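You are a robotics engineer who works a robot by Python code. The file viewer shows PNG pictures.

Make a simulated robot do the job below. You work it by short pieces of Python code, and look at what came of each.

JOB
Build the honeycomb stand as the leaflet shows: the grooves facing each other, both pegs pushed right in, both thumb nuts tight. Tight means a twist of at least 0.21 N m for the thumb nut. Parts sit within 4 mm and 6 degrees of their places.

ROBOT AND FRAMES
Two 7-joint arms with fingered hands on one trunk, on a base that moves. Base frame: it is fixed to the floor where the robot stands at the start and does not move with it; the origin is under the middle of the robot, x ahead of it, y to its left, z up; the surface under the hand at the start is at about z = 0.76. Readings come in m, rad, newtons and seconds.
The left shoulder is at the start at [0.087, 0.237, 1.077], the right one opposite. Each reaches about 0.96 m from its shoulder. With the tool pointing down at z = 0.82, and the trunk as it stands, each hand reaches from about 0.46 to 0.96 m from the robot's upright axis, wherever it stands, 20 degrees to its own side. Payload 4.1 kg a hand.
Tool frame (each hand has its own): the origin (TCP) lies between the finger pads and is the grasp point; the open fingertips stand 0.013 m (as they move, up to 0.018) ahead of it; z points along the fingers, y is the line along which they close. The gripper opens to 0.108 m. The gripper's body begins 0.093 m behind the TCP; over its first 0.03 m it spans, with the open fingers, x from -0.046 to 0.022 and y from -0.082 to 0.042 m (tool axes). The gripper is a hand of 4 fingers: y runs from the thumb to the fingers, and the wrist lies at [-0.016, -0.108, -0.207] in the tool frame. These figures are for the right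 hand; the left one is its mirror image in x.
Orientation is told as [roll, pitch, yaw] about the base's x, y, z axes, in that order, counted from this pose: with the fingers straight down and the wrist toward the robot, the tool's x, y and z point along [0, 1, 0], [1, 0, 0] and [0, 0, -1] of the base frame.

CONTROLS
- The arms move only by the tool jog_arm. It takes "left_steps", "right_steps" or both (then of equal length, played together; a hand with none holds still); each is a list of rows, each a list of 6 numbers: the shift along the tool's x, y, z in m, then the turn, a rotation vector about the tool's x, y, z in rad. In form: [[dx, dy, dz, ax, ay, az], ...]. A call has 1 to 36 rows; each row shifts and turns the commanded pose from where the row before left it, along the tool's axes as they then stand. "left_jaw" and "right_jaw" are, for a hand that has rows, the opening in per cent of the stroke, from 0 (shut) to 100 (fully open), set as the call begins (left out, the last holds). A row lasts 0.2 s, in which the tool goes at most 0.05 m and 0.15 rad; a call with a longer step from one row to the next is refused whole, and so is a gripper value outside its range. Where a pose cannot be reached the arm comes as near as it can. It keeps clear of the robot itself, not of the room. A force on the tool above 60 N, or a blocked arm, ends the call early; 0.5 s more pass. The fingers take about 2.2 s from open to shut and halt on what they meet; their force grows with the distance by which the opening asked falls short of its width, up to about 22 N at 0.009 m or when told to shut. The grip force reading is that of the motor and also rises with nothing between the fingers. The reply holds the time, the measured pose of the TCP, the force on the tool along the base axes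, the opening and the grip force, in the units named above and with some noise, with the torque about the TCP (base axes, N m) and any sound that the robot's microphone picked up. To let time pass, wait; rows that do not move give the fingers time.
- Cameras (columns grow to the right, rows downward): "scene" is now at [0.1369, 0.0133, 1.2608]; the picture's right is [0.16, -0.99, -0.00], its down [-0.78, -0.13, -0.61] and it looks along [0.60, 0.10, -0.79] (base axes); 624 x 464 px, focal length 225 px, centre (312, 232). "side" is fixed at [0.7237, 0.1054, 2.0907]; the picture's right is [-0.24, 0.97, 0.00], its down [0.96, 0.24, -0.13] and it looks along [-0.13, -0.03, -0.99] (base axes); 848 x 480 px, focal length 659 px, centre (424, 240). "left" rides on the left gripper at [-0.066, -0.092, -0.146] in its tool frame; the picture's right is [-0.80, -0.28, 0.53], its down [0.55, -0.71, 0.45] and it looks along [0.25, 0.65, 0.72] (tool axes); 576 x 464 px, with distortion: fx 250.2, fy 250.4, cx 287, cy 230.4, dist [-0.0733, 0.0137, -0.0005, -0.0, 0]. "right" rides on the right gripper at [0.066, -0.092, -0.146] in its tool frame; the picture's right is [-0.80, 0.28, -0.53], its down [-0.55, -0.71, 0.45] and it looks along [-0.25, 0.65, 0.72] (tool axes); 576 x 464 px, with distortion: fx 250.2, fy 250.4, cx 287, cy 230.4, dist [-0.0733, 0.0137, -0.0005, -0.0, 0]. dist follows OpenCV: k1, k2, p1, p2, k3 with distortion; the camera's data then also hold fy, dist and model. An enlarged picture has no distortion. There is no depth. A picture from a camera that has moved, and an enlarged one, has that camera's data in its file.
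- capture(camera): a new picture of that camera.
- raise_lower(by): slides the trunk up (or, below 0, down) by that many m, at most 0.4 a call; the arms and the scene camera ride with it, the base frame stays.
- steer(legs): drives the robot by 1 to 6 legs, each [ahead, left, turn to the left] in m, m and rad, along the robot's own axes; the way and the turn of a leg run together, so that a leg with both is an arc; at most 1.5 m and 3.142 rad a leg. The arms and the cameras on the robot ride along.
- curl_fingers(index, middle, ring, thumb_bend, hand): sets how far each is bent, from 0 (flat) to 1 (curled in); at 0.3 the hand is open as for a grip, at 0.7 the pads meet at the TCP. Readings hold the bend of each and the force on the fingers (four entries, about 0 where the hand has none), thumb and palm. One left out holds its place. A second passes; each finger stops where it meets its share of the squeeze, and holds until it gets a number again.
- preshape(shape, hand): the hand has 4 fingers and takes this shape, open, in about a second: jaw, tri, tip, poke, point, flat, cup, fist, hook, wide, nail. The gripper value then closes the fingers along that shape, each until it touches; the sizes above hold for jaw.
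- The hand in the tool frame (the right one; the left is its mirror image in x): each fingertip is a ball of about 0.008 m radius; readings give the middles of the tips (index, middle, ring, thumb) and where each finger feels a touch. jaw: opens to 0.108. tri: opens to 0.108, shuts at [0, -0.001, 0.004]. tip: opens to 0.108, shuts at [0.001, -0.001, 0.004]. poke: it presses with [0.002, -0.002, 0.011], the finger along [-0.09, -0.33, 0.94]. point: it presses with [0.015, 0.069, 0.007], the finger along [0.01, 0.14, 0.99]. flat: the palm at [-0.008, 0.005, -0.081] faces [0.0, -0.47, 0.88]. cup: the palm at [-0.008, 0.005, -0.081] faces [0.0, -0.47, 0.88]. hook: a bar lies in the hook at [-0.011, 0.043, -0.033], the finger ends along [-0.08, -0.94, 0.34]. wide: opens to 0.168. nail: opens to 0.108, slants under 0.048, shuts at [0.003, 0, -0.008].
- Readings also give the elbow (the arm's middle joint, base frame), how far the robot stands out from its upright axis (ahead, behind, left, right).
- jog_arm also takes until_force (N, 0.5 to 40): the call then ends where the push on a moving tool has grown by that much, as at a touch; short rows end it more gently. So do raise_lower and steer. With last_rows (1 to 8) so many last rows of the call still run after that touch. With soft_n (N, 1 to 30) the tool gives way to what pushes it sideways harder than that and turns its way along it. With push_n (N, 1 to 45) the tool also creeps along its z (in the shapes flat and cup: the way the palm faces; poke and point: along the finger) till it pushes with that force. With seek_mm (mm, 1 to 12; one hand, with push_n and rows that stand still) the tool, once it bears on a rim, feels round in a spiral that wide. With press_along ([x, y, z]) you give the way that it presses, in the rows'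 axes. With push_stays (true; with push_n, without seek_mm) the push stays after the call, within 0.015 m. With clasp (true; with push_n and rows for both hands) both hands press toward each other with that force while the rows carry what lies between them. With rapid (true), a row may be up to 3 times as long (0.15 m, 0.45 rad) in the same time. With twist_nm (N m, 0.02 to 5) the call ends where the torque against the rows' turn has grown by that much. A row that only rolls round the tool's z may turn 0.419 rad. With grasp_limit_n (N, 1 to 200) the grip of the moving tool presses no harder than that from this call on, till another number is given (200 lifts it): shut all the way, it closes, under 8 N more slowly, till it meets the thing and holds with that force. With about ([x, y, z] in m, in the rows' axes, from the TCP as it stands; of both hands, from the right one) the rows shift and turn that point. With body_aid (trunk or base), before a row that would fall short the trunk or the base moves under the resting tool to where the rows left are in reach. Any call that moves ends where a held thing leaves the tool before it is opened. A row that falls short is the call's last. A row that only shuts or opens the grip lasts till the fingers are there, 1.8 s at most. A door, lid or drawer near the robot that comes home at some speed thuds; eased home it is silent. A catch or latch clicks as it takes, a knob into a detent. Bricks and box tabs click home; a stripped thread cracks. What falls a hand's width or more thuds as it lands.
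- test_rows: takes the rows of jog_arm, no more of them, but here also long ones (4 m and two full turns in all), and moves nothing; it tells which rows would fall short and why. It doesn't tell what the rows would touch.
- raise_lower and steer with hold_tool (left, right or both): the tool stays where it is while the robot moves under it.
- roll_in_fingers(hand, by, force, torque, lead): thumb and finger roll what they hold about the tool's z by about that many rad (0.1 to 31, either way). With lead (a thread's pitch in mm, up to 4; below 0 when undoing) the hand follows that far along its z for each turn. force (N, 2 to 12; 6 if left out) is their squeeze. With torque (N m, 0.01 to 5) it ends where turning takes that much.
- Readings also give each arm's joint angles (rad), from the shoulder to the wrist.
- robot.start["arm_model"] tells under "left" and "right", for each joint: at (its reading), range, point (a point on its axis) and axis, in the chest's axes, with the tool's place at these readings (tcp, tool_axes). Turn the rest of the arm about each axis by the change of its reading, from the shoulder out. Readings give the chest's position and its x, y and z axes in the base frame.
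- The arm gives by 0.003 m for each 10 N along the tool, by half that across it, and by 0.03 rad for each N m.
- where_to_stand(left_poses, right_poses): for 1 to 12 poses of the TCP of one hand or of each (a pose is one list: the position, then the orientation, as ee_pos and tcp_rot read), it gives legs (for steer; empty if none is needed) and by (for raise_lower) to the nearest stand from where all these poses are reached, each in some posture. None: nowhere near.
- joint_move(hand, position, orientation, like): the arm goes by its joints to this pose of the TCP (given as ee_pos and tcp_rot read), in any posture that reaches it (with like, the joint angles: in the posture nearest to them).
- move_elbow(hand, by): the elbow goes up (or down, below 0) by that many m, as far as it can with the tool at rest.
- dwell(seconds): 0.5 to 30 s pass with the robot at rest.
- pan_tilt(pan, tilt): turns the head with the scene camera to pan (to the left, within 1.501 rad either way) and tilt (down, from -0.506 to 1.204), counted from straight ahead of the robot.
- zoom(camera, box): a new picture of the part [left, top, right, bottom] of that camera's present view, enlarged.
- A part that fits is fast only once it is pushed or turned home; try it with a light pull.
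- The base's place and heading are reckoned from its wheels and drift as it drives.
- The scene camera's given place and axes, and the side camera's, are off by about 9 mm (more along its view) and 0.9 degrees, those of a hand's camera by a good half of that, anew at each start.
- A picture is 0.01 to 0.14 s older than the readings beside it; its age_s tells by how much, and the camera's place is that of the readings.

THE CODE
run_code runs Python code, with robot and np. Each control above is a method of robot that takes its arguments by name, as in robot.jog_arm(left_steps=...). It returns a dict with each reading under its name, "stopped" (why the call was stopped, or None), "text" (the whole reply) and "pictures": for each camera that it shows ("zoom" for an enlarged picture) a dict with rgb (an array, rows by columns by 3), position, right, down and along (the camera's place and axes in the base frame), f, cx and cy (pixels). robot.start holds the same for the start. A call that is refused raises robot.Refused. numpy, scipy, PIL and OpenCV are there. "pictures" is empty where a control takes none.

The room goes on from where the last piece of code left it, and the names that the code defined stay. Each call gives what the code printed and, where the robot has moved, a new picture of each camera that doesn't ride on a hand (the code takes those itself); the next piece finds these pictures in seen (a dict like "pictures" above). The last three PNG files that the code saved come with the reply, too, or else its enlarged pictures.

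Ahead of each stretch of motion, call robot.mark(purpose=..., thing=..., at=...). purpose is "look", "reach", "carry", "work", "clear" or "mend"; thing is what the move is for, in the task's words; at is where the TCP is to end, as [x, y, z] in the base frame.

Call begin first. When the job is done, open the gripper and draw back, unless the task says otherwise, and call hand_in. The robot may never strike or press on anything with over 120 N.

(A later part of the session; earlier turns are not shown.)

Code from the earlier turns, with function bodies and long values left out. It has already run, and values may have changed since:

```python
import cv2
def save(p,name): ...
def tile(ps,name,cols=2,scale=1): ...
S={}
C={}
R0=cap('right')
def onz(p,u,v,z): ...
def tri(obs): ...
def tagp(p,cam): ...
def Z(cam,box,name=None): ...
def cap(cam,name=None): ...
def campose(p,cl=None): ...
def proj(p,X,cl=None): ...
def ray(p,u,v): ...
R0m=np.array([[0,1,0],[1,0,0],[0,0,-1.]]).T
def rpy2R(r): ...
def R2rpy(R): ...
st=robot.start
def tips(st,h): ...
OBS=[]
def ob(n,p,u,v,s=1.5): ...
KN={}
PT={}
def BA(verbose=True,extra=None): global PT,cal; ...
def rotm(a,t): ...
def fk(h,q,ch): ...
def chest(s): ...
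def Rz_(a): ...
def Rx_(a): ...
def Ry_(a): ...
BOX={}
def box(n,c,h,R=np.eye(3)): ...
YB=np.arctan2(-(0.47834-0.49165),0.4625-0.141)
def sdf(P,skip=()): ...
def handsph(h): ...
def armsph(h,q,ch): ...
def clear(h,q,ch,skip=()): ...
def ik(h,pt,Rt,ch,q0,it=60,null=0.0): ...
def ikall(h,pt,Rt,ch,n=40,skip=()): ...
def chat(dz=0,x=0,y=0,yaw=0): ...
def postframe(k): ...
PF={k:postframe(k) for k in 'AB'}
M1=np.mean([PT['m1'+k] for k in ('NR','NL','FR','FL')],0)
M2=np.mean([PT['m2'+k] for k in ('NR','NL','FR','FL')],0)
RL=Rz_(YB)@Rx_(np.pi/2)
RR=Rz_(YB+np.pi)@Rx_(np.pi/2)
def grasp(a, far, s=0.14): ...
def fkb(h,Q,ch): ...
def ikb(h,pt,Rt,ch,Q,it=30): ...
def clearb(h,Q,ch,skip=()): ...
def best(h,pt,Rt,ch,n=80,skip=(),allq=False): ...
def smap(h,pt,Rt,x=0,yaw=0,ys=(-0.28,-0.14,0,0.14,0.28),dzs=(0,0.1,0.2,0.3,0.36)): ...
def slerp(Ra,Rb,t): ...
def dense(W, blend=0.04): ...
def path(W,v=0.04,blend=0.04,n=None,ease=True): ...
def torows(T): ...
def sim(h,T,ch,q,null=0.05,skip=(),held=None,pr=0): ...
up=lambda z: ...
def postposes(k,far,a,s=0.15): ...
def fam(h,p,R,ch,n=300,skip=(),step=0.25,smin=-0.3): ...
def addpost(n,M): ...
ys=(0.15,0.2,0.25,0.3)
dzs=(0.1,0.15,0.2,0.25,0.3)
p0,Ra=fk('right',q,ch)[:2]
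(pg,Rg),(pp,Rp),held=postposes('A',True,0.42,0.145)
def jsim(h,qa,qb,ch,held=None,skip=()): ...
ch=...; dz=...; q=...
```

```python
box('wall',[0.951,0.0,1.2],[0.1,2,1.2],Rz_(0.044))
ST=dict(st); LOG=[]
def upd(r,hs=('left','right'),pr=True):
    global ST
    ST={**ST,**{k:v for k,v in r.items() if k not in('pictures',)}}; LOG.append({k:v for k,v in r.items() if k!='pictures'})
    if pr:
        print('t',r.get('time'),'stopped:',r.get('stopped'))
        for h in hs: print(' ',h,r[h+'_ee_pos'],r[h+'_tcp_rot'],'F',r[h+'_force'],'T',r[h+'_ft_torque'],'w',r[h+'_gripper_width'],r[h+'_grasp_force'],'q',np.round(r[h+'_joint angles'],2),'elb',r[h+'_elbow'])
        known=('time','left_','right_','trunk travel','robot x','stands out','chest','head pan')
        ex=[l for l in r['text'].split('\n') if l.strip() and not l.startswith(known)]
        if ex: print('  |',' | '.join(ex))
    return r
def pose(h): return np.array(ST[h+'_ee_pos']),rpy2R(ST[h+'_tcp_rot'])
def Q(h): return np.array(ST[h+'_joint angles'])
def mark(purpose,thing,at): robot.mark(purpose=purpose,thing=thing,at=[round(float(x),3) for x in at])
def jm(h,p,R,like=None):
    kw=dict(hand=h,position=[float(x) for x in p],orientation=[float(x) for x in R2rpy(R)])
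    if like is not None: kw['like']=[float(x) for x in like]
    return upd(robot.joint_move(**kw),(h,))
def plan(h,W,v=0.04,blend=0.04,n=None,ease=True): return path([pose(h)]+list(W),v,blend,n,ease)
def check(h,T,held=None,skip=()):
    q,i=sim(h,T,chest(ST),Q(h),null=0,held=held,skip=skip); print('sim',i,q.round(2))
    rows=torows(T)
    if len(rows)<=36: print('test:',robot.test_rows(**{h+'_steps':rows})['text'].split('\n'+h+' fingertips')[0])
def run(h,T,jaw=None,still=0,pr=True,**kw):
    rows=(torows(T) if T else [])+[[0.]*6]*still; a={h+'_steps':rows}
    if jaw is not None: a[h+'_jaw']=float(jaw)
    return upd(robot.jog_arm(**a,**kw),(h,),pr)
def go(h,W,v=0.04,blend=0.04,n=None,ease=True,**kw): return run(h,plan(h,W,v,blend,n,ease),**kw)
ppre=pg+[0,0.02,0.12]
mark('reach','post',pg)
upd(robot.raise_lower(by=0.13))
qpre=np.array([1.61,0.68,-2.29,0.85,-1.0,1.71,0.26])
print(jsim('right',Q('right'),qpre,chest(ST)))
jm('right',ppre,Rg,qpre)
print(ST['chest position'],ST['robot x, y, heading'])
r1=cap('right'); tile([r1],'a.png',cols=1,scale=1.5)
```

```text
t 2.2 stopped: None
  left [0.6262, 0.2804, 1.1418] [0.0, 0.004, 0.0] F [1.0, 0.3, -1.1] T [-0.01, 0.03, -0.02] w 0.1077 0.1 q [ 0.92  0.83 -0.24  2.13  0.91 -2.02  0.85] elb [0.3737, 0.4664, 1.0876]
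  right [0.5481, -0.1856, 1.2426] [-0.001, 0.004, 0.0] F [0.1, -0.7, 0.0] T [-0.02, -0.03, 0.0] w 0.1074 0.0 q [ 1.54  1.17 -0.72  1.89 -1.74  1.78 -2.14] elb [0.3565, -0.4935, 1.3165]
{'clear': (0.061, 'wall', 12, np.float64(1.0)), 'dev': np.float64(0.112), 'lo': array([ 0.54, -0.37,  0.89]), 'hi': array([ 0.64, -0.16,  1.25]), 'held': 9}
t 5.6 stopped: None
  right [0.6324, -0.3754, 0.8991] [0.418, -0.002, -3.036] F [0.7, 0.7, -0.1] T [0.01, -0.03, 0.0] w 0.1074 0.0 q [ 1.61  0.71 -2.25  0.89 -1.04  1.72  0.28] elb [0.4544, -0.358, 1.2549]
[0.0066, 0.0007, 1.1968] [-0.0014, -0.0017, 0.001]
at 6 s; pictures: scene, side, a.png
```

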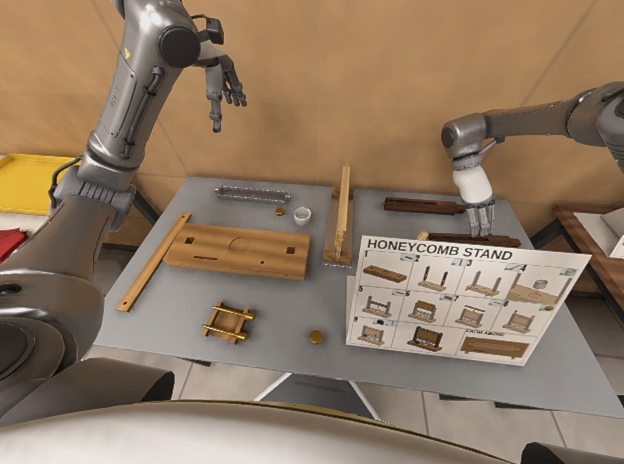

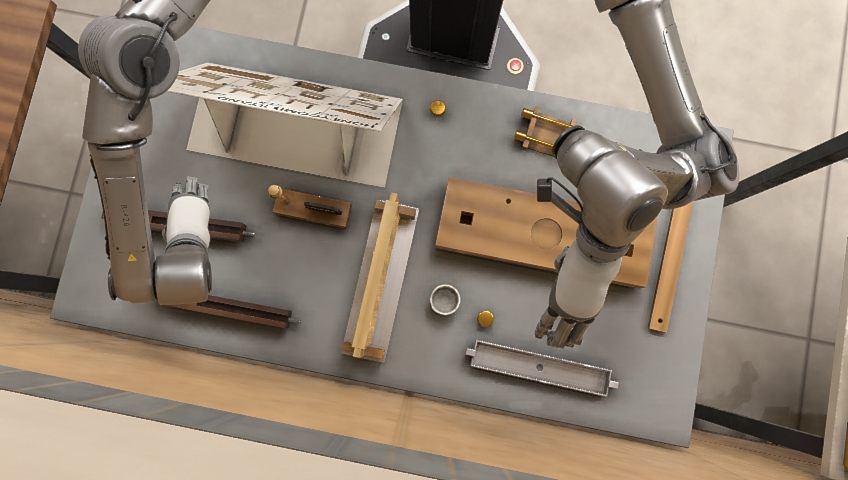

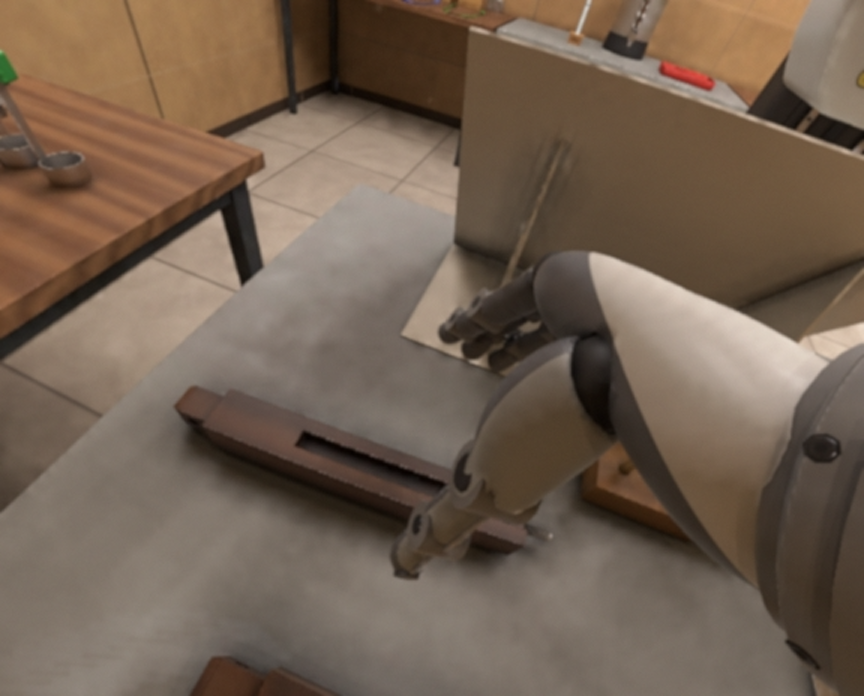

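```python
def Zat(cam,X,w=100,base=None):
    b=base or cap(cam); u,v=proj(b,np.array(X,float)); H,W=b['rgb'].shape[:2]; h=w*H/W
    l=np.clip(u-w/2,0,W-w); t=np.clip(v-h/2,0,H-h)
    return Z(cam,[l,t,l+w,t+h])
def boxedges(c,h,R):
    V=np.array([[x,y,z] for x in(-1,1) for y in(-1,1) for z in(-1,1)])*h@R.T+c
    return [(V[i],V[j]) for i in range(8) for j in range(i) if bin(i^j).count('1')==1]
def circ(c,r,R=np.eye(3),n=32):
    P=[c+R@[r*np.cos(t),r*np.sin(t),0] for t in np.linspace(0,2*np.pi,n+1)]; return list(zip(P[:-1],P[1:]))
def postedges(o,R): return boxedges(o+R@[0,.125,0],np.array([.018,.125,.018]),R)+boxedges(o+R@[0,-.0145,0],np.array([.012,.0145,.012]),R)+boxedges(o+R@[0,.16,.012],np.array([.0072,.09,.006]),R)+[(o+R@[0,.25,0],o+R@[0,.274,0])]
def draw(p,E=(),pts=None,col=(0,255,0),gain=1.0,im=None):
    im=np.ascontiguousarray(np.clip(p['rgb'].astype(float)*gain,0,255).astype(np.uint8)) if im is None else im
    o,R=campose(p)
    for a,b in E:
        if (a-o)@R[:,2]<0.02 or (b-o)@R[:,2]<0.02: continue
        uv=proj(p,np.array([a+(b-a)*t for t in np.linspace(0,1,6 if 'dist' in p else 2)]))
        cv2.polylines(im,[np.round(np.clip(uv,-1e5,1e5)*16).astype(np.int32)],False,col,1,cv2.LINE_AA,4)
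    for n,X in (pts or {}).items():
        if (X-o)@R[:,2]<0.02: continue
        u,v=proj(p,X)
        if 0<=u<im.shape[1] and 0<=v<im.shape[0]:
            cv2.circle(im,(int(round(u*16)),int(round(v*16))),32,(0,255,255),1,cv2.LINE_AA,4)
            if n: cv2.putText(im,str(n),(int(u)+5,int(v)-5),0,0.38,(0,255,255),1,cv2.LINE_AA)
    return im
z1=Z('right',[105,235,235,340]); z2=Z('right',[280,310,410,415]); z3=Zat('scene',(PT['A_sN']+PT['A_tN'])/2,130); z4=Zat('scene',[0.48,0.3,0.81],160)
sub=lambda pre:{k:v for k,v in PT.items() if k.startswith(pre)}
tile([draw(z1,pts=sub('A_'),gain=1.5),draw(z2,pts=sub('A_'),gain=1.5),draw(z3,pts={**sub('A_'),**sub('B_')},gain=1.3),draw(z4,pts=PT)],'a.png')
for z in (z1,z2): print({k:proj(z,v).round() for k,v in sub('A_').items() if 0<proj(z,v)[0]<576 and 0<proj(z,v)[1]<464})
```

```text
{'A_tN': array([184., 117.]), 'A_tF': array([ 91., 228.]), 'A_gN': array([395., 235.]), 'A_gF': array([365., 283.])}
{'A_sN': array([292., 112.]), 'A_sF': array([276., 254.]), 'A_sNb': array([252., 150.]), 'A_sFb': array([234., 281.]), 'A_stud': array([335., 228.])}
at 6 s; pictures: a.png
```

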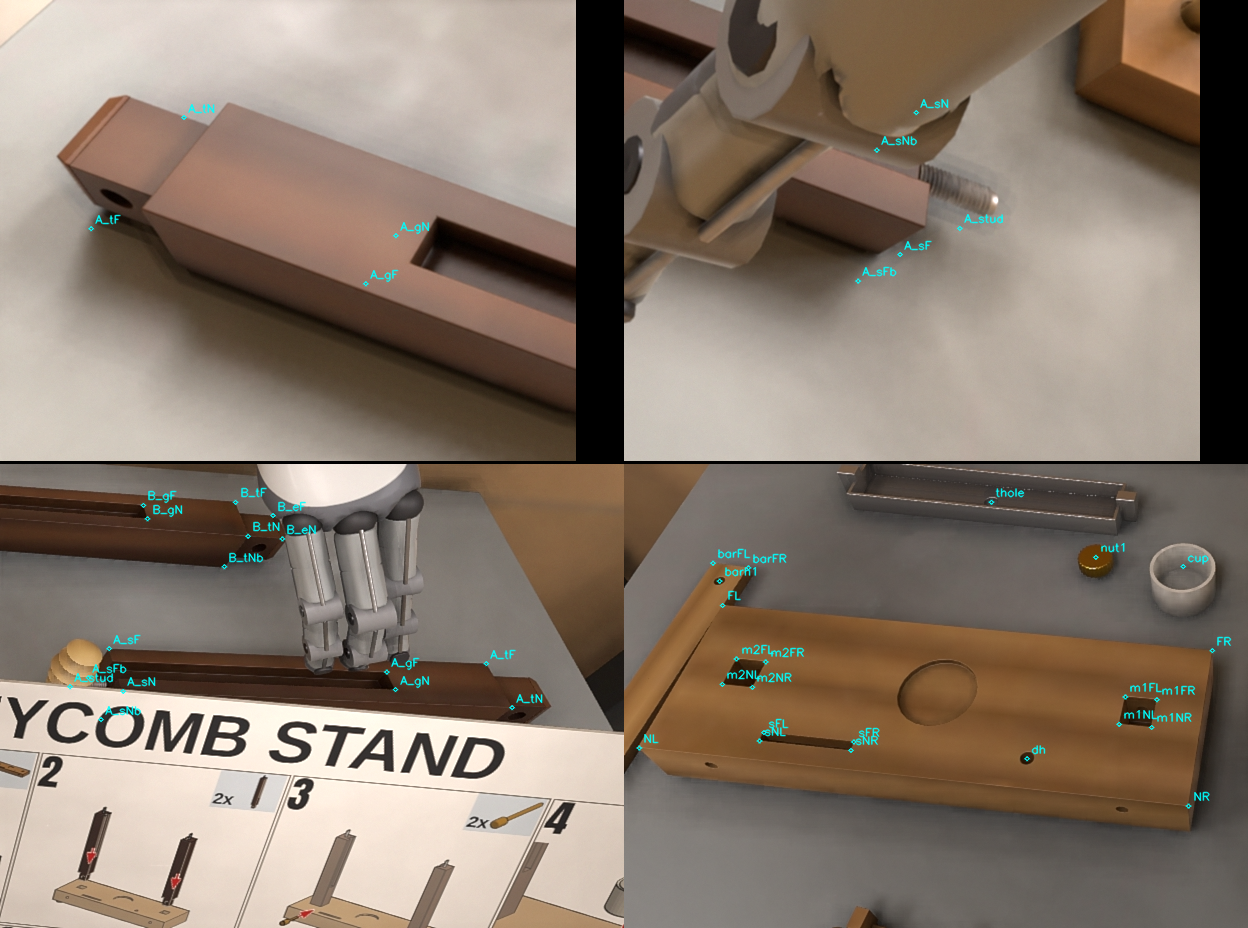

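```python
tp=tips(ST,'right'); tl=tips(ST,'left')
z5=Zat('scene',tp[1],70); z6=Zat('side',tp[1]+[0.03,0,0.03],110); z7=Zat('scene',(tl[1]+tl[3])/2,90); z8=Z('right',[230,200,400,400])
D=lambda t:{str(i):x for i,x in enumerate(t)}
tile([draw(z5,pts=D(tp)),draw(z6,pts=D(tp)),draw(z7,pts=D(tl)),draw(z8,pts=D(tp),gain=1.5)],'a.png')
print(r1['position'],r1['along'],r1['right'])
p,R=pose('right'); print(R.T@(r1['position']-p),R.T@r1['along'],R.T@r1['right']); p,R=np.array(st['right_ee_pos']),rpy2R(st['right_tcp_rot']); print(R.T@(R0['position']-p),R.T@R0['along'],R.T@R0['right'])
print(fk('right',Q('right'),chest(ST))[0],ST['right_ee_pos'])
```

```text
[ 0.7239 -0.3664  1.0586] [-0.64   -0.1317 -0.7571] [-0.3795  0.9109  0.1622]
[ 0.0655 -0.0916 -0.1457] [-0.2498  0.6488  0.7189] [-0.7988  0.2817 -0.5317]
[ 0.0673 -0.0924 -0.1459] [-0.2484  0.6502  0.718 ] [-0.7982  0.2825 -0.532 ]
[ 0.6302 -0.3752  0.9023] [0.6324, -0.3754, 0.8991]
at 6 s; pictures: a.png
```

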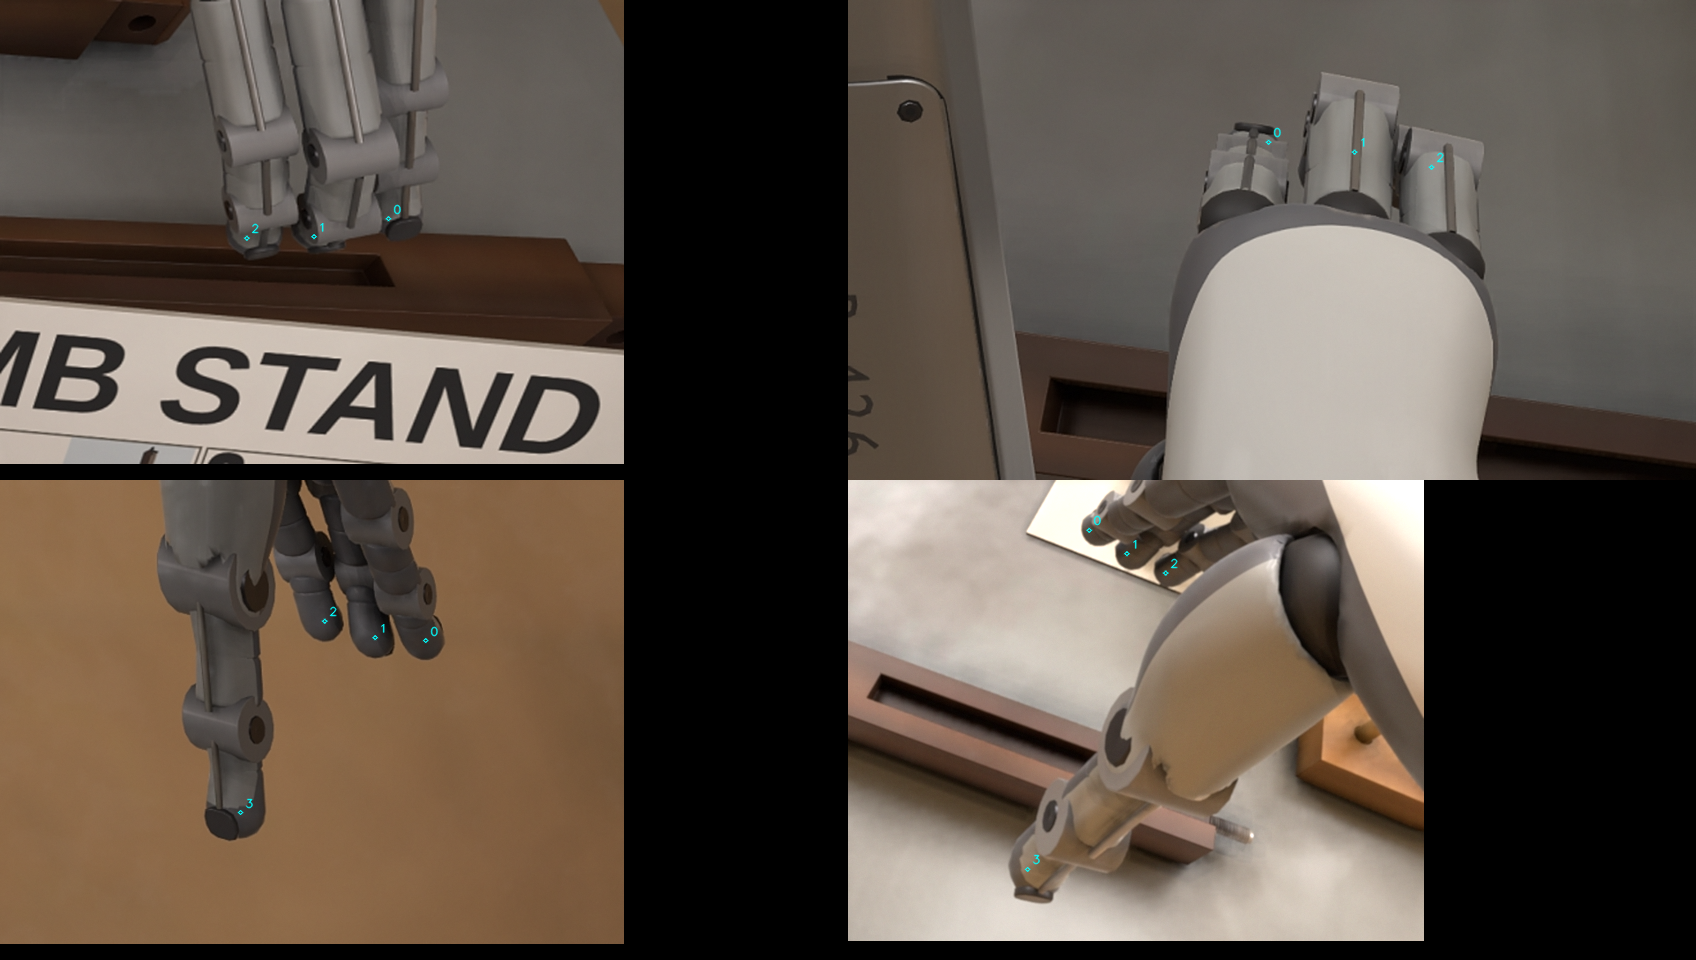

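```python
for n,u,v in [('A_tN',228,102),('A_tF',143,207),('A_gN',437,217),('A_gF',411,266),('A_eN',129,97),('A_eF',67,165)]: ob(n,z1,u,v,2)
for n,u,v in [('A_sF',926,225),('A_sFb',878,252),('A_stud',995,201)]: ob(n,z2,u-624,v,2)
ob('hFR',z2,1094-624,64,2); ob('hFR',S['hold'],157,773-480,1.5)
for n,u,v in [('A_tF',486,663),('A_gF',386,672),('B_tF',236,502)]: ob(n,z3,u,v-464,2)
for n,u,v in [('NR',1189,806),('FR',1213,651),('FL',722,605),('NL',639,748),('dh',1027,758.5),('ph1',1121.5,809.5),('ph2',711,764.5)]: ob(n,z4,u-624,v-464,1.5)
for i in range(4): KN['r1_%d'%i]=tp[i]; KN['l1_%d'%i]=tl[i]
for n,u,v in [('r1_0',1097,529),('r1_1',1133,552),('r1_2',1172,570)]: ob(n,z8,u-848,v-480,3)
for n,u,v in [('r1_0',398,217),('r1_2',252,236)]: ob(n,z5,u,v,5)
for n,u,v in [('l1_0',425,640),('l1_1',373,637),('l1_2',323,622),('l1_3',240,812)]: ob(n,z7,u,v-480,4)
ob('r1_0',z6,1256-848,145,6)
OBS[:]=[o for o in OBS if not (o[0] in('B_sN','B_tN') and o[1] is C['pB'])]
sd=BA()
for n in ('NR','FR','FL','NL','ph1','ph2','A_tN','A_tF','A_sN','A_sF','A_sFb','B_tN','B_sF','cup','nut1'): print(n,PT[n],sd[n])
for i in range(3):
    r=robot.capture(camera='right'); print(r['pictures']['right']['position'],r['pictures']['right']['along'],r.get('right_ee_pos'))
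```

```text
cost 42.07320538494544 148
side [-0.0044 -0.0017 -0.0034  0.0055  0.0087  0.0071] [0.0031 0.0035 0.0014 0.0027 0.0023 0.0017]
scene [-0.0012 -0.0022  0.0026 -0.0087 -0.0065  0.0063] [0.0012 0.0012 0.0006 0.0019 0.0015 0.0012]
left [-0.0009 -0.0021 -0.0007  0.      0.008  -0.0003] [0.0011 0.001  0.0012 0.0036 0.0033 0.0021]
right [-0.0037 -0.0035 -0.0082 -0.0052  0.007  -0.0009] [0.001  0.0009 0.0008 0.0022 0.0023 0.0018]
big [('left3', 'left', (np.float64(-6.3), np.float64(-19.4))), ('r1_0', 'side', (np.float64(-5.6), np.float64(13.5)))]
NR [0.4164 0.0883 0.8147] [0.0006 0.0007 0.0009]
FR [0.5552 0.0941 0.8147] [0.0007 0.0005 0.0009]
FL [0.5388 0.5123 0.8148] [0.0013 0.0012 0.0009]
NL [0.3998 0.5058 0.8148] [0.0012 0.0014 0.0009]
ph1 [0.4158 0.1389 0.7944] [0.0055 0.0025 0.0095]
ph2 [0.404  0.4613 0.7934] [0.0038 0.0062 0.0067]
A_tN [ 0.6244 -0.5369  0.7983] [0.0005 0.0007 0.0009]
A_tF [ 0.6596 -0.5332  0.7984] [0.0005 0.0007 0.0009]
A_sN [ 0.5992 -0.2907  0.7983] [0.0004 0.0004 0.0009]
A_sF [ 0.6343 -0.287   0.7983] [0.0004 0.0004 0.0009]
A_sFb [ 0.6343 -0.2868  0.7629] [0.0004 0.0004 0.0011]
B_tN [ 0.7569 -0.403   0.7983] [0.0005 0.0006 0.0009]
B_sF [ 0.7801 -0.1537  0.7984] [0.0006 0.0005 0.0009]
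cup [0.6534 0.1371 0.8005] [0.0009 0.0005 0.0013]
nut1 [0.6708 0.2244 0.7793] [0.001  0.0006 0.0014]
[ 0.7239 -0.3664  1.0586] [-0.64   -0.1317 -0.7571] None
[ 0.7239 -0.3664  1.0586] [-0.64   -0.1317 -0.7571] None
[ 0.7239 -0.3664  1.0586] [-0.64   -0.1317 -0.7571] None
at 6 s; pictures: none, as the robot has not moved
```

```python
def refresh():
    global PF,M1,M2,YB,RL,RR
    PF={k:postframe(k) for k in 'AB'}
    M1=np.mean([PT['m1'+k] for k in ('NR','NL','FR','FL')],0);M2=np.mean([PT['m2'+k] for k in ('NR','NL','FR','FL')],0)
    YB=np.arctan2(M1[0]-M2[0],M2[1]-M1[1]); RL=Rz_(YB)@Rx_(np.pi/2); RR=Rz_(YB+np.pi)@Rx_(np.pi/2)
    print(M1,M2,YB,np.linalg.norm(M2-M1))
refresh()
def grasp(a,far,s=0.14):
    R=Rx_(-a)@(Rz_(np.pi) if far else np.eye(3))@R0m
    return np.array([0,s,0.0095]),R
(pg,Rg),(pp,Rp),held=postposes('A',True,0.42,0.142)
T=plan('right',[(pg+[0,0.004,0.03],Rg),(pg,Rg)],v=0.025); check('right',T); print(pg)
mark('reach','post',pg)
run('right',T,jaw=66)
print(ST['right_fingertips'],ST['right_finger forces'],tips(ST,'right'))
r2=cap('right'); za=Z('right',[60,170,400,444]); zb=Zat('side',pg,160)
tile([draw(za,postedges(*PF['A']),gain=1.4),draw(zb,postedges(*PF['A']))],'a.png')
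```

```text
[0.4886 0.1409 0.8147] [0.4762 0.4603 0.8148] 0.03900748622791199 0.31962264162149145
sim {'n': 8, 'bad': [], 'clear': (0.063, 'wall', 12, 0), 'margin': 0.28, 'held': (9,)} [ 1.4   0.6  -2.26  0.66 -1.04  1.63  0.21]
test: every row is in reach
[ 0.6275 -0.3938  0.7899]
t 7.3 stopped: None
  right [0.6277, -0.395, 0.7913] [0.419, -0.003, -3.035] F [-0.1, -0.3, 0.1] T [-0.02, -0.03, 0.01] w 0.0724 0.0 q [ 1.39  0.62 -2.19  0.68 -1.1   1.64  0.23] elb [0.4547, -0.3508, 1.1608]
  | right joints allow a turn about the tool's z of: [2.269, -3.665]
[[0.0095, 0.0448, 0.005], [-0.0101, 0.0425, 0.0044], [-0.027, 0.0445, 0.0007], [-0.0052, -0.0426, 0.0034]] [0.0, 0.0, 0.0, 0.0, 0.0, 0.0] [[ 0.5843 -0.4104  0.7907]
 [ 0.5846 -0.3921  0.7833]
 [ 0.5808 -0.3755  0.7798]
 [ 0.6697 -0.3871  0.786 ]]
at 7 s; pictures: scene, side, a.png
```

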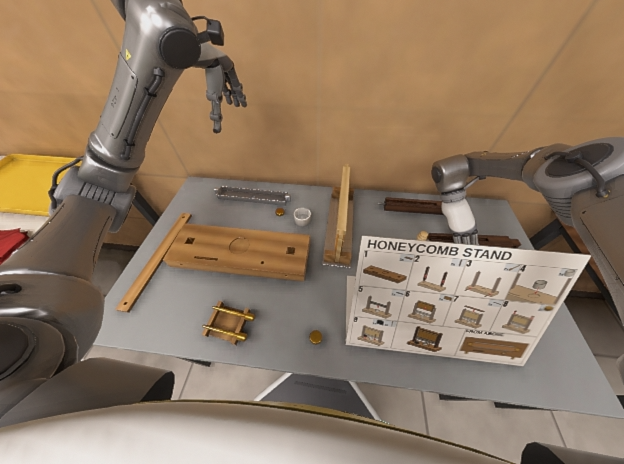

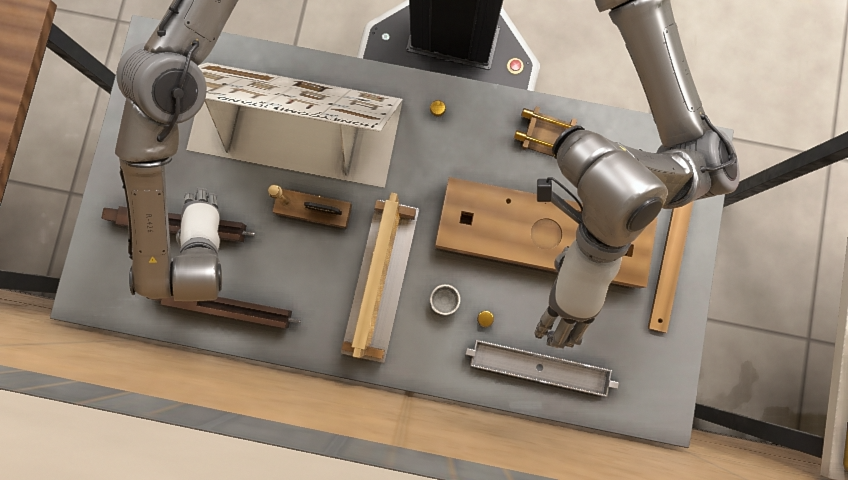

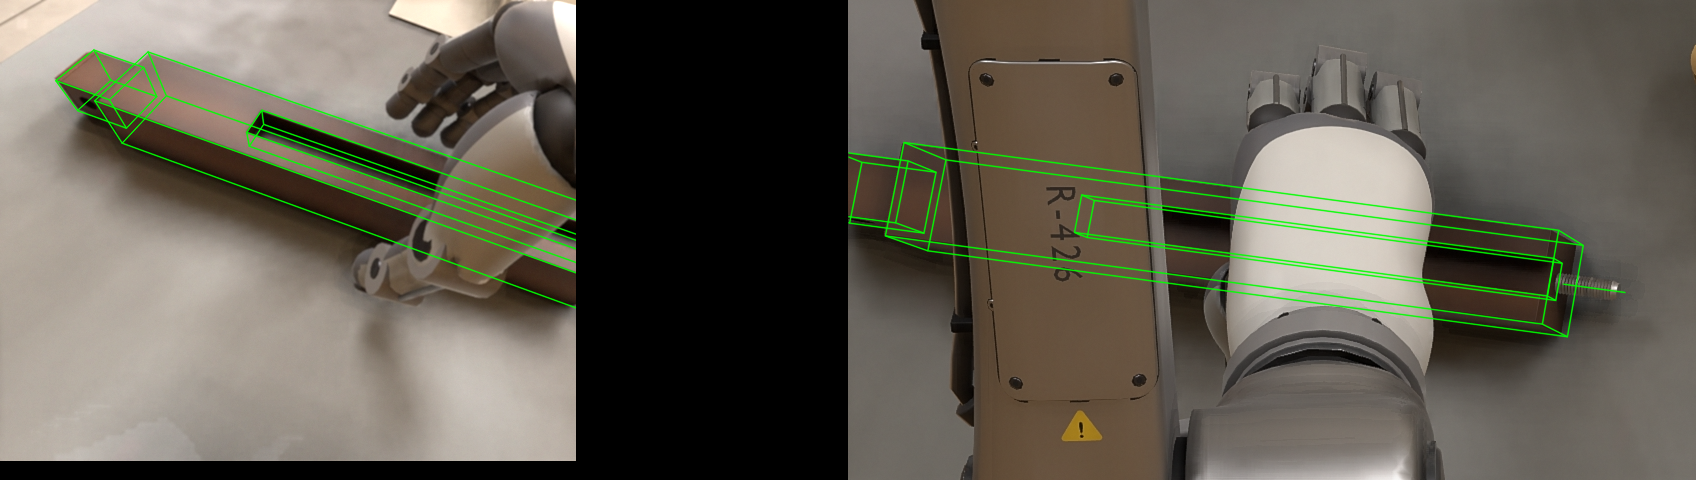

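```python
p,R=pose('right')
go('right',[(p-up(0.0035),R)],n=1,jaw=0,still=2)
print(ST['right_fingertips'],ST['right_finger forces'],tips(ST,'right'))
print(LOG[-1]['text'])
za=Z('right',[60,170,400,444])
tile([draw(za,postedges(*PF['A']),gain=1.4)],'a.png',cols=1)
```

```text
t 8.4 stopped: None
  right [0.6275, -0.3958, 0.7871] [0.419, -0.002, -3.035] F [0.3, 0.8, 0.4] T [-0.03, 0.02, 0.0] w 0.0499 0.1 q [ 1.38  0.61 -2.19  0.67 -1.1   1.64  0.22] elb [0.4552, -0.3462, 1.1586]
  | right joints allow a turn about the tool's z of: [2.269, -3.665]
[[0.009, 0.0312, 0.0047], [-0.0097, 0.03, 0.0031], [-0.026, 0.0326, -0.0001], [-0.0033, -0.0343, 0.0027]] [0.0, 0.0, 0.0, 0.0, 0.1, 0.1] [[ 0.5976 -0.4092  0.7865]
 [ 0.5968 -0.3914  0.7804]
 [ 0.5925 -0.3756  0.7767]
 [ 0.6614 -0.3902  0.7832]]
time: 8.4
left_ee_pos: [0.6247, 0.2808, 1.1431]
left_tcp_rot: [0.0, 0.002, 0.0]
left_force: [-0.4, 0.4, -0.1]
left_mean force: [-0.19, 0.0, 0.13]
left_ft_torque: [0.0, 0.0, 0.02]
left_gripper_width: 0.1077
left_grasp_force: 0.1
left_shape: jaw
left_bend: [0.3, 0.3, 0.3, 0.3]
left_finger forces: [0.0, 0.1, 0.0, 0.0, 0.0, 0.0]
left_fingertips: [[-0.0092, 0.0608, 0.0035], [0.0104, 0.0626, 0.0045], [0.0276, 0.0622, -0.0001], [0.0066, -0.0608, 0.0026]]
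left_joint angles: [0.916, 0.827, -0.236, 2.133, 0.913, -2.018, 0.848]
left_elbow: [0.3717, 0.467, 1.092]
right_ee_pos: [0.6275, -0.3958, 0.7871]
right_tcp_rot: [0.419, -0.002, -3.035]
right_force: [0.3, 0.8, 0.4]
right_mean force: [-0.21, -0.28, -0.19]
right_ft_torque: [-0.03, 0.02, 0.0]
right_gripper_width: 0.0499
right_grasp_force: 0.1
right_shape: jaw
right_bend: [0.52, 0.53, 0.53, 0.49]
right_finger forces: [0.0, 0.0, 0.0, 0.0, 0.1, 0.1]
right_fingertips: [[0.009, 0.0312, 0.0047], [-0.0097, 0.03, 0.0031], [-0.026, 0.0326, -0.0001], [-0.0033, -0.0343, 0.0027]]
right_joint angles: [1.384, 0.614, -2.192, 0.67, -1.103, 1.642, 0.223]
right_elbow: [0.4552, -0.3462, 1.1586]
right joints allow a turn about the tool's z of: [2.269, -3.665]
trunk travel left (down, up): [-0.705, 0.235]
robot x, y, heading: [-0.0014, -0.0017, 0.001]
stands out: [0.796, 0.289, 0.55, 0.426]
chest position: [0.0067, 0.0004, 1.1984]
chest axes: [[1.0, 0.0, -0.0049], [0.0, 1.0, -0.0002], [0.0049, 0.0002, 1.0]]
head pan, tilt: [0.161, 0.913]
at 9 s; pictures: scene, side, a.png
```

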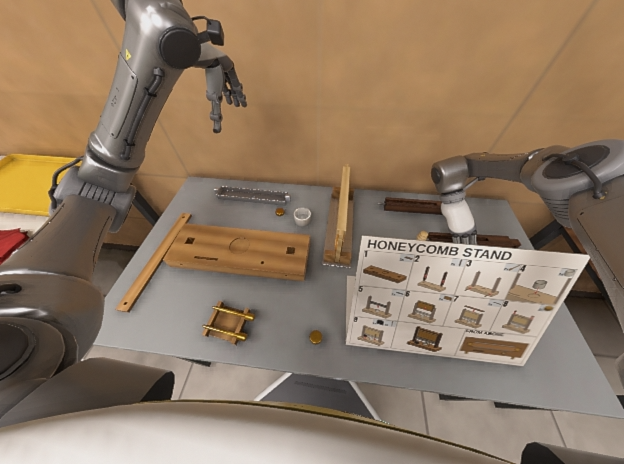

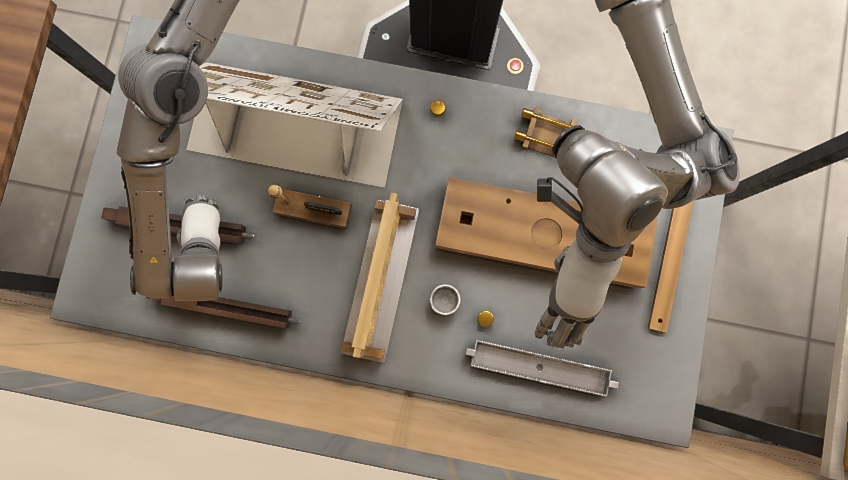

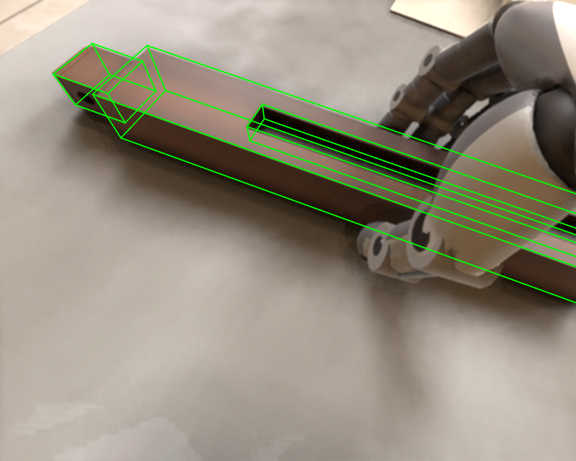

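```python
run('right',None,jaw=0,still=1)
def fing(h): print(ST[h+'_fingertips'],ST[h+'_finger forces'],ST.get(h+'_mean force'))
fing('right')
za=Z('right',[60,170,400,444])
tile([draw(za,postedges(*PF['A']),gain=1.4)],'a.png',cols=1)
```

```text
t 9.6 stopped: None
  right [0.6276, -0.3959, 0.7868] [0.416, 0.0, -3.036] F [0.6, 0.6, -0.1] T [-0.01, -0.04, -0.05] w 0.0286 21.9 q [ 1.38  0.61 -2.19  0.67 -1.1   1.64  0.22] elb [0.4552, -0.3462, 1.1586]
  | right joints allow a turn about the tool's z of: [2.269, -3.665]
[[0.0094, 0.0205, 0.0047], [-0.0106, 0.0212, 0.0044], [-0.0267, 0.0203, -0.0001], [-0.0022, -0.0259, 0.0029]] [11.8, 5.1, 3.7, 0.0, 20.7, 0.0] [-0.25, 0.1, 0.04]
at 10 s; pictures: scene, side, a.png
```

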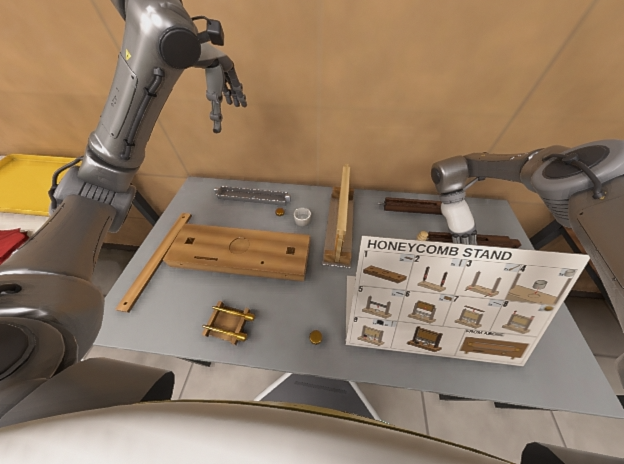

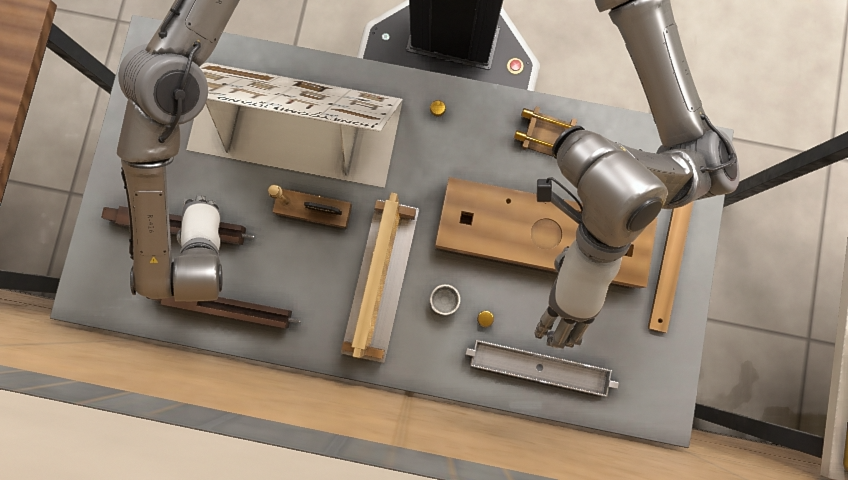

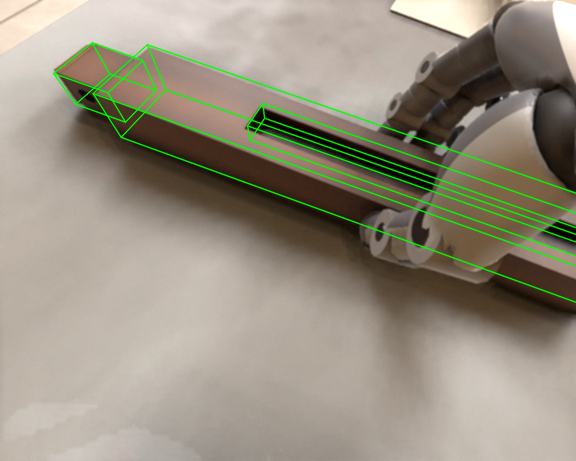

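```python
def yawR(deg): return Rz_(np.radians(deg))@R0m
def plan2(WL,WR,v=0.04,blend=0.04):
    n=max(len(plan('left',WL,v,blend)),len(plan('right',WR,v,blend)))-1
    return plan('left',WL,v,blend,n=n),plan('right',WR,v,blend,n=n)
def run2(TL,TR,lj=None,rj=None,**kw):
    a=dict(left_steps=torows(TL),right_steps=torows(TR))
    if lj is not None: a['left_jaw']=float(lj)
    if rj is not None: a['right_jaw']=float(rj)
    return upd(robot.jog_arm(**a,**kw))
p,R=pose('right')
# post in the tool frame
def inhand(h,o,Ro): p,R=pose(h); return R.T@(o-p),R.T@Ro
def toolfor(H,o,Ro): R=Ro@H[1].T; return o-R@H[0],R
HA=inhand('right',*PF['A'])
pp,Rp=toolfor(HA,M1,RR)
prel=pp+[0,-0.23,0.17]
WR=[(p+up(0.1),R),(np.array([0.62,-0.31,1.12]),R@Rz_(-np.pi/2)),(prel,Rp)]
WL=[(np.array([0.55,0.49,1.02]),yawR(-90))]
TL,TR=plan2(WL,WR,v=0.038)
check('right',TR,held=held); check('left',TL)
print(robot.test_rows(left_steps=torows(TL),right_steps=torows(TR))['text'])
```

```text
sim {'n': 34, 'bad': [], 'clear': (0.06, 'table', 21, 0), 'margin': 0.16, 'held': (0.026, 'leafsup', 33)} [ 2.33  0.31 -1.96  1.83 -1.61  1.82 -1.89]
test: every row is in reach
sim {'n': 34, 'bad': [], 'clear': (0.163, 'wall', 21, 0), 'margin': 0.02, 'held': (9,)} [ 0.57  1.08  0.09  1.56  1.81 -1.99 -1.08]
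test: every row is in reach
every row is in reach
left fingertips at the last pose, as now bent (base frame): [[0.54, 0.429, 1.016], [0.559, 0.428, 1.016], [0.577, 0.428, 1.02], [0.556, 0.551, 1.018]]
right fingertips at the last pose, as now bent (base frame): [[0.51, -0.079, 1.113], [0.511, -0.086, 1.13], [0.51, -0.089, 1.147], [0.464, -0.084, 1.123]]
at 10 s; pictures: scene, side
```

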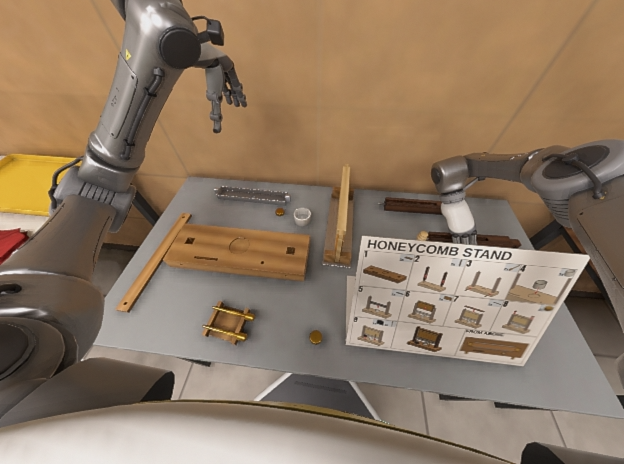

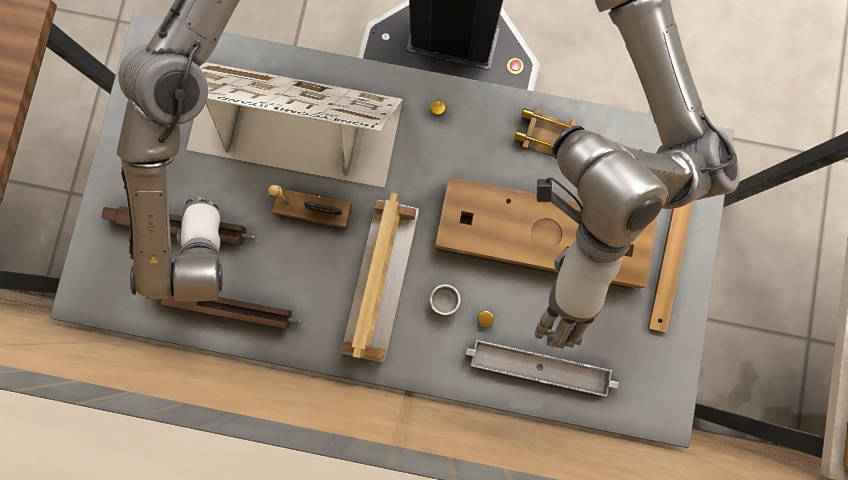

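```python
prel=pp+[0.02,-0.23,0.185]
WR=[(p+up(0.11),R),(np.array([0.62,-0.31,1.13]),R@Rz_(-np.pi/2)),(prel,Rp)]
TL,TR=plan2(WL,WR,v=0.038)
check('right',TR,held=held)
mark('carry','post',pp)
run2(TL,TR); fing('right')
print(ST['stands out'],ST['chest position'])
r3=cap('right'); l3=cap('left')
def heldpose(h,H): p,R=pose(h); return p+R@H[0],R@H[1]
E=postedges(*heldpose('right',HA))
za=Z('right',[60,170,400,444])
tile([draw(za,E,gain=1.4),draw(l3,E)],'a.png')
```

```text
sim {'n': 34, 'bad': [], 'clear': (0.06, 'table', 21, 0), 'margin': 0.16, 'held': (0.033, 'dipper', 6)} [ 2.34  0.33 -1.98  1.79 -1.63  1.8  -1.97]
test: every row is in reach
t 17.5 stopped: None
  left [0.5484, 0.4919, 1.02] [0.0, 0.003, -1.571] F [0.0, 0.1, -0.1] T [-0.01, -0.01, 0.01] w 0.1077 0.0 q [ 0.59  1.27 -0.13  1.57  1.98 -1.78 -1.14] elb [0.2311, 0.5823, 1.1336]
  right [0.5098, -0.0787, 1.138] [-1.159, 0.001, 0.036] F [0.1, -0.5, -1.8] T [0.05, -0.01, -0.01] w 0.0261 22.0 q [ 2.38  0.31 -2.02  1.78 -1.6   1.76 -1.96] elb [0.359, -0.1256, 1.4821]
  | left joints allow a turn about the tool's z of: [2.094, -3.84] | right joints allow a turn about the tool's z of: [0.349, -0.873]
[[0.0088, 0.0196, 0.0044], [-0.0106, 0.0203, 0.0034], [-0.0267, 0.0203, -0.0001], [-0.0022, -0.0259, 0.0029]] [11.7, 6.4, 3.2, 0.1, 21.2, 0.0] [-0.25, 0.1, 0.04]
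[0.613, 0.289, 0.661, 0.304] [0.0044, 0.0023, 1.1972]
at 17 s; pictures: scene, side, a.png
```

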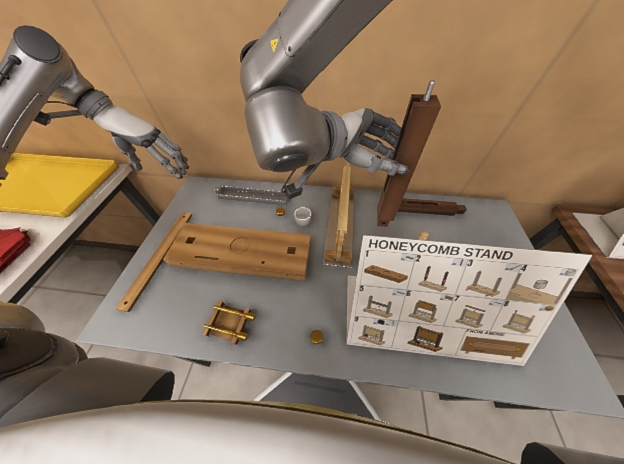

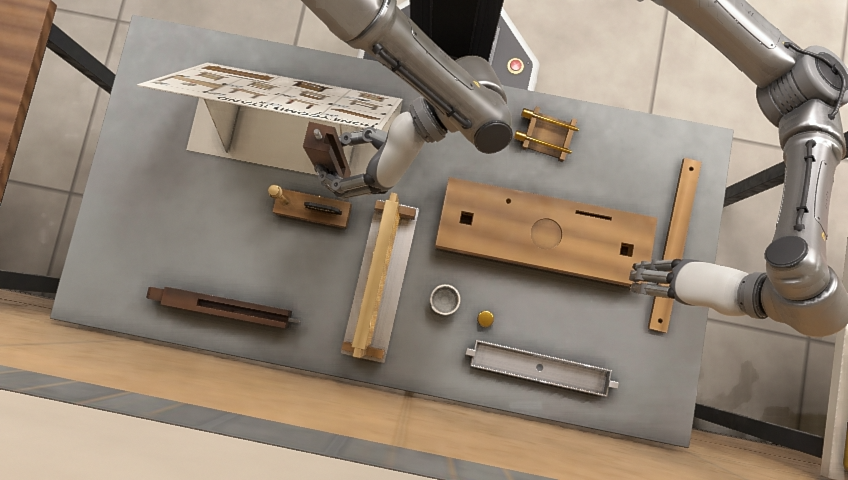

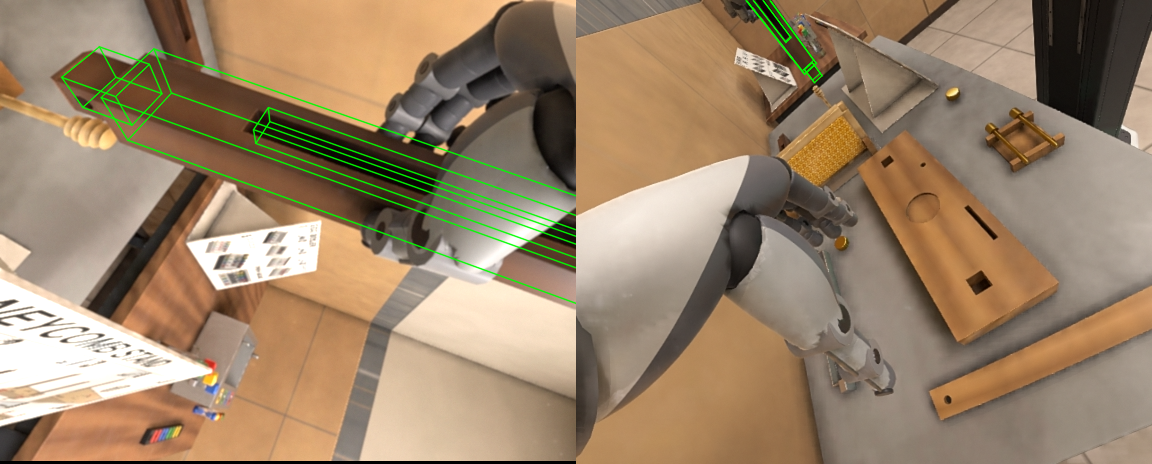

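```python
zl1=Z('left',[270,120,400,225]); zl2=Z('left',[350,230,500,351]); zl3=Z('left',[370,70,500,175]); zl4=Z('left',[320,340,450,445])
zl5=Z('left',[190,90,320,195]); zl6=Z('left',[330,170,460,275])
tile([draw(z,pts=PT) for z in (zl1,zl2,zl3,zl4,zl5,zl6)],'a.png',cols=3)
S['pegs2']=Z('side',[495,100,601,160]); S['b4']=Z('side',[520,190,661,270]); S['bar2']=Z('side',[620,150,761,230]); S['nut2']=Z('side',[390,80,496,140])
tile([S['pegs2'],draw(S['b4'],pts=PT),S['bar2'],S['nut2']],'b.png')
sc=cap('scene')
C['pegs2']=Z('scene',[180,285,284,362]); C['bar2']=Z('scene',[95,240,199,317]); C['fr2']=Z('scene',[280,160,430,272]); C['tr2']=Z('scene',[208,160,318,242])
tile([C['pegs2'],C['bar2'],C['fr2'],C['tr2']],'c.png')
```

```text
at 17 s; pictures: a.png, b.png, c.png
```

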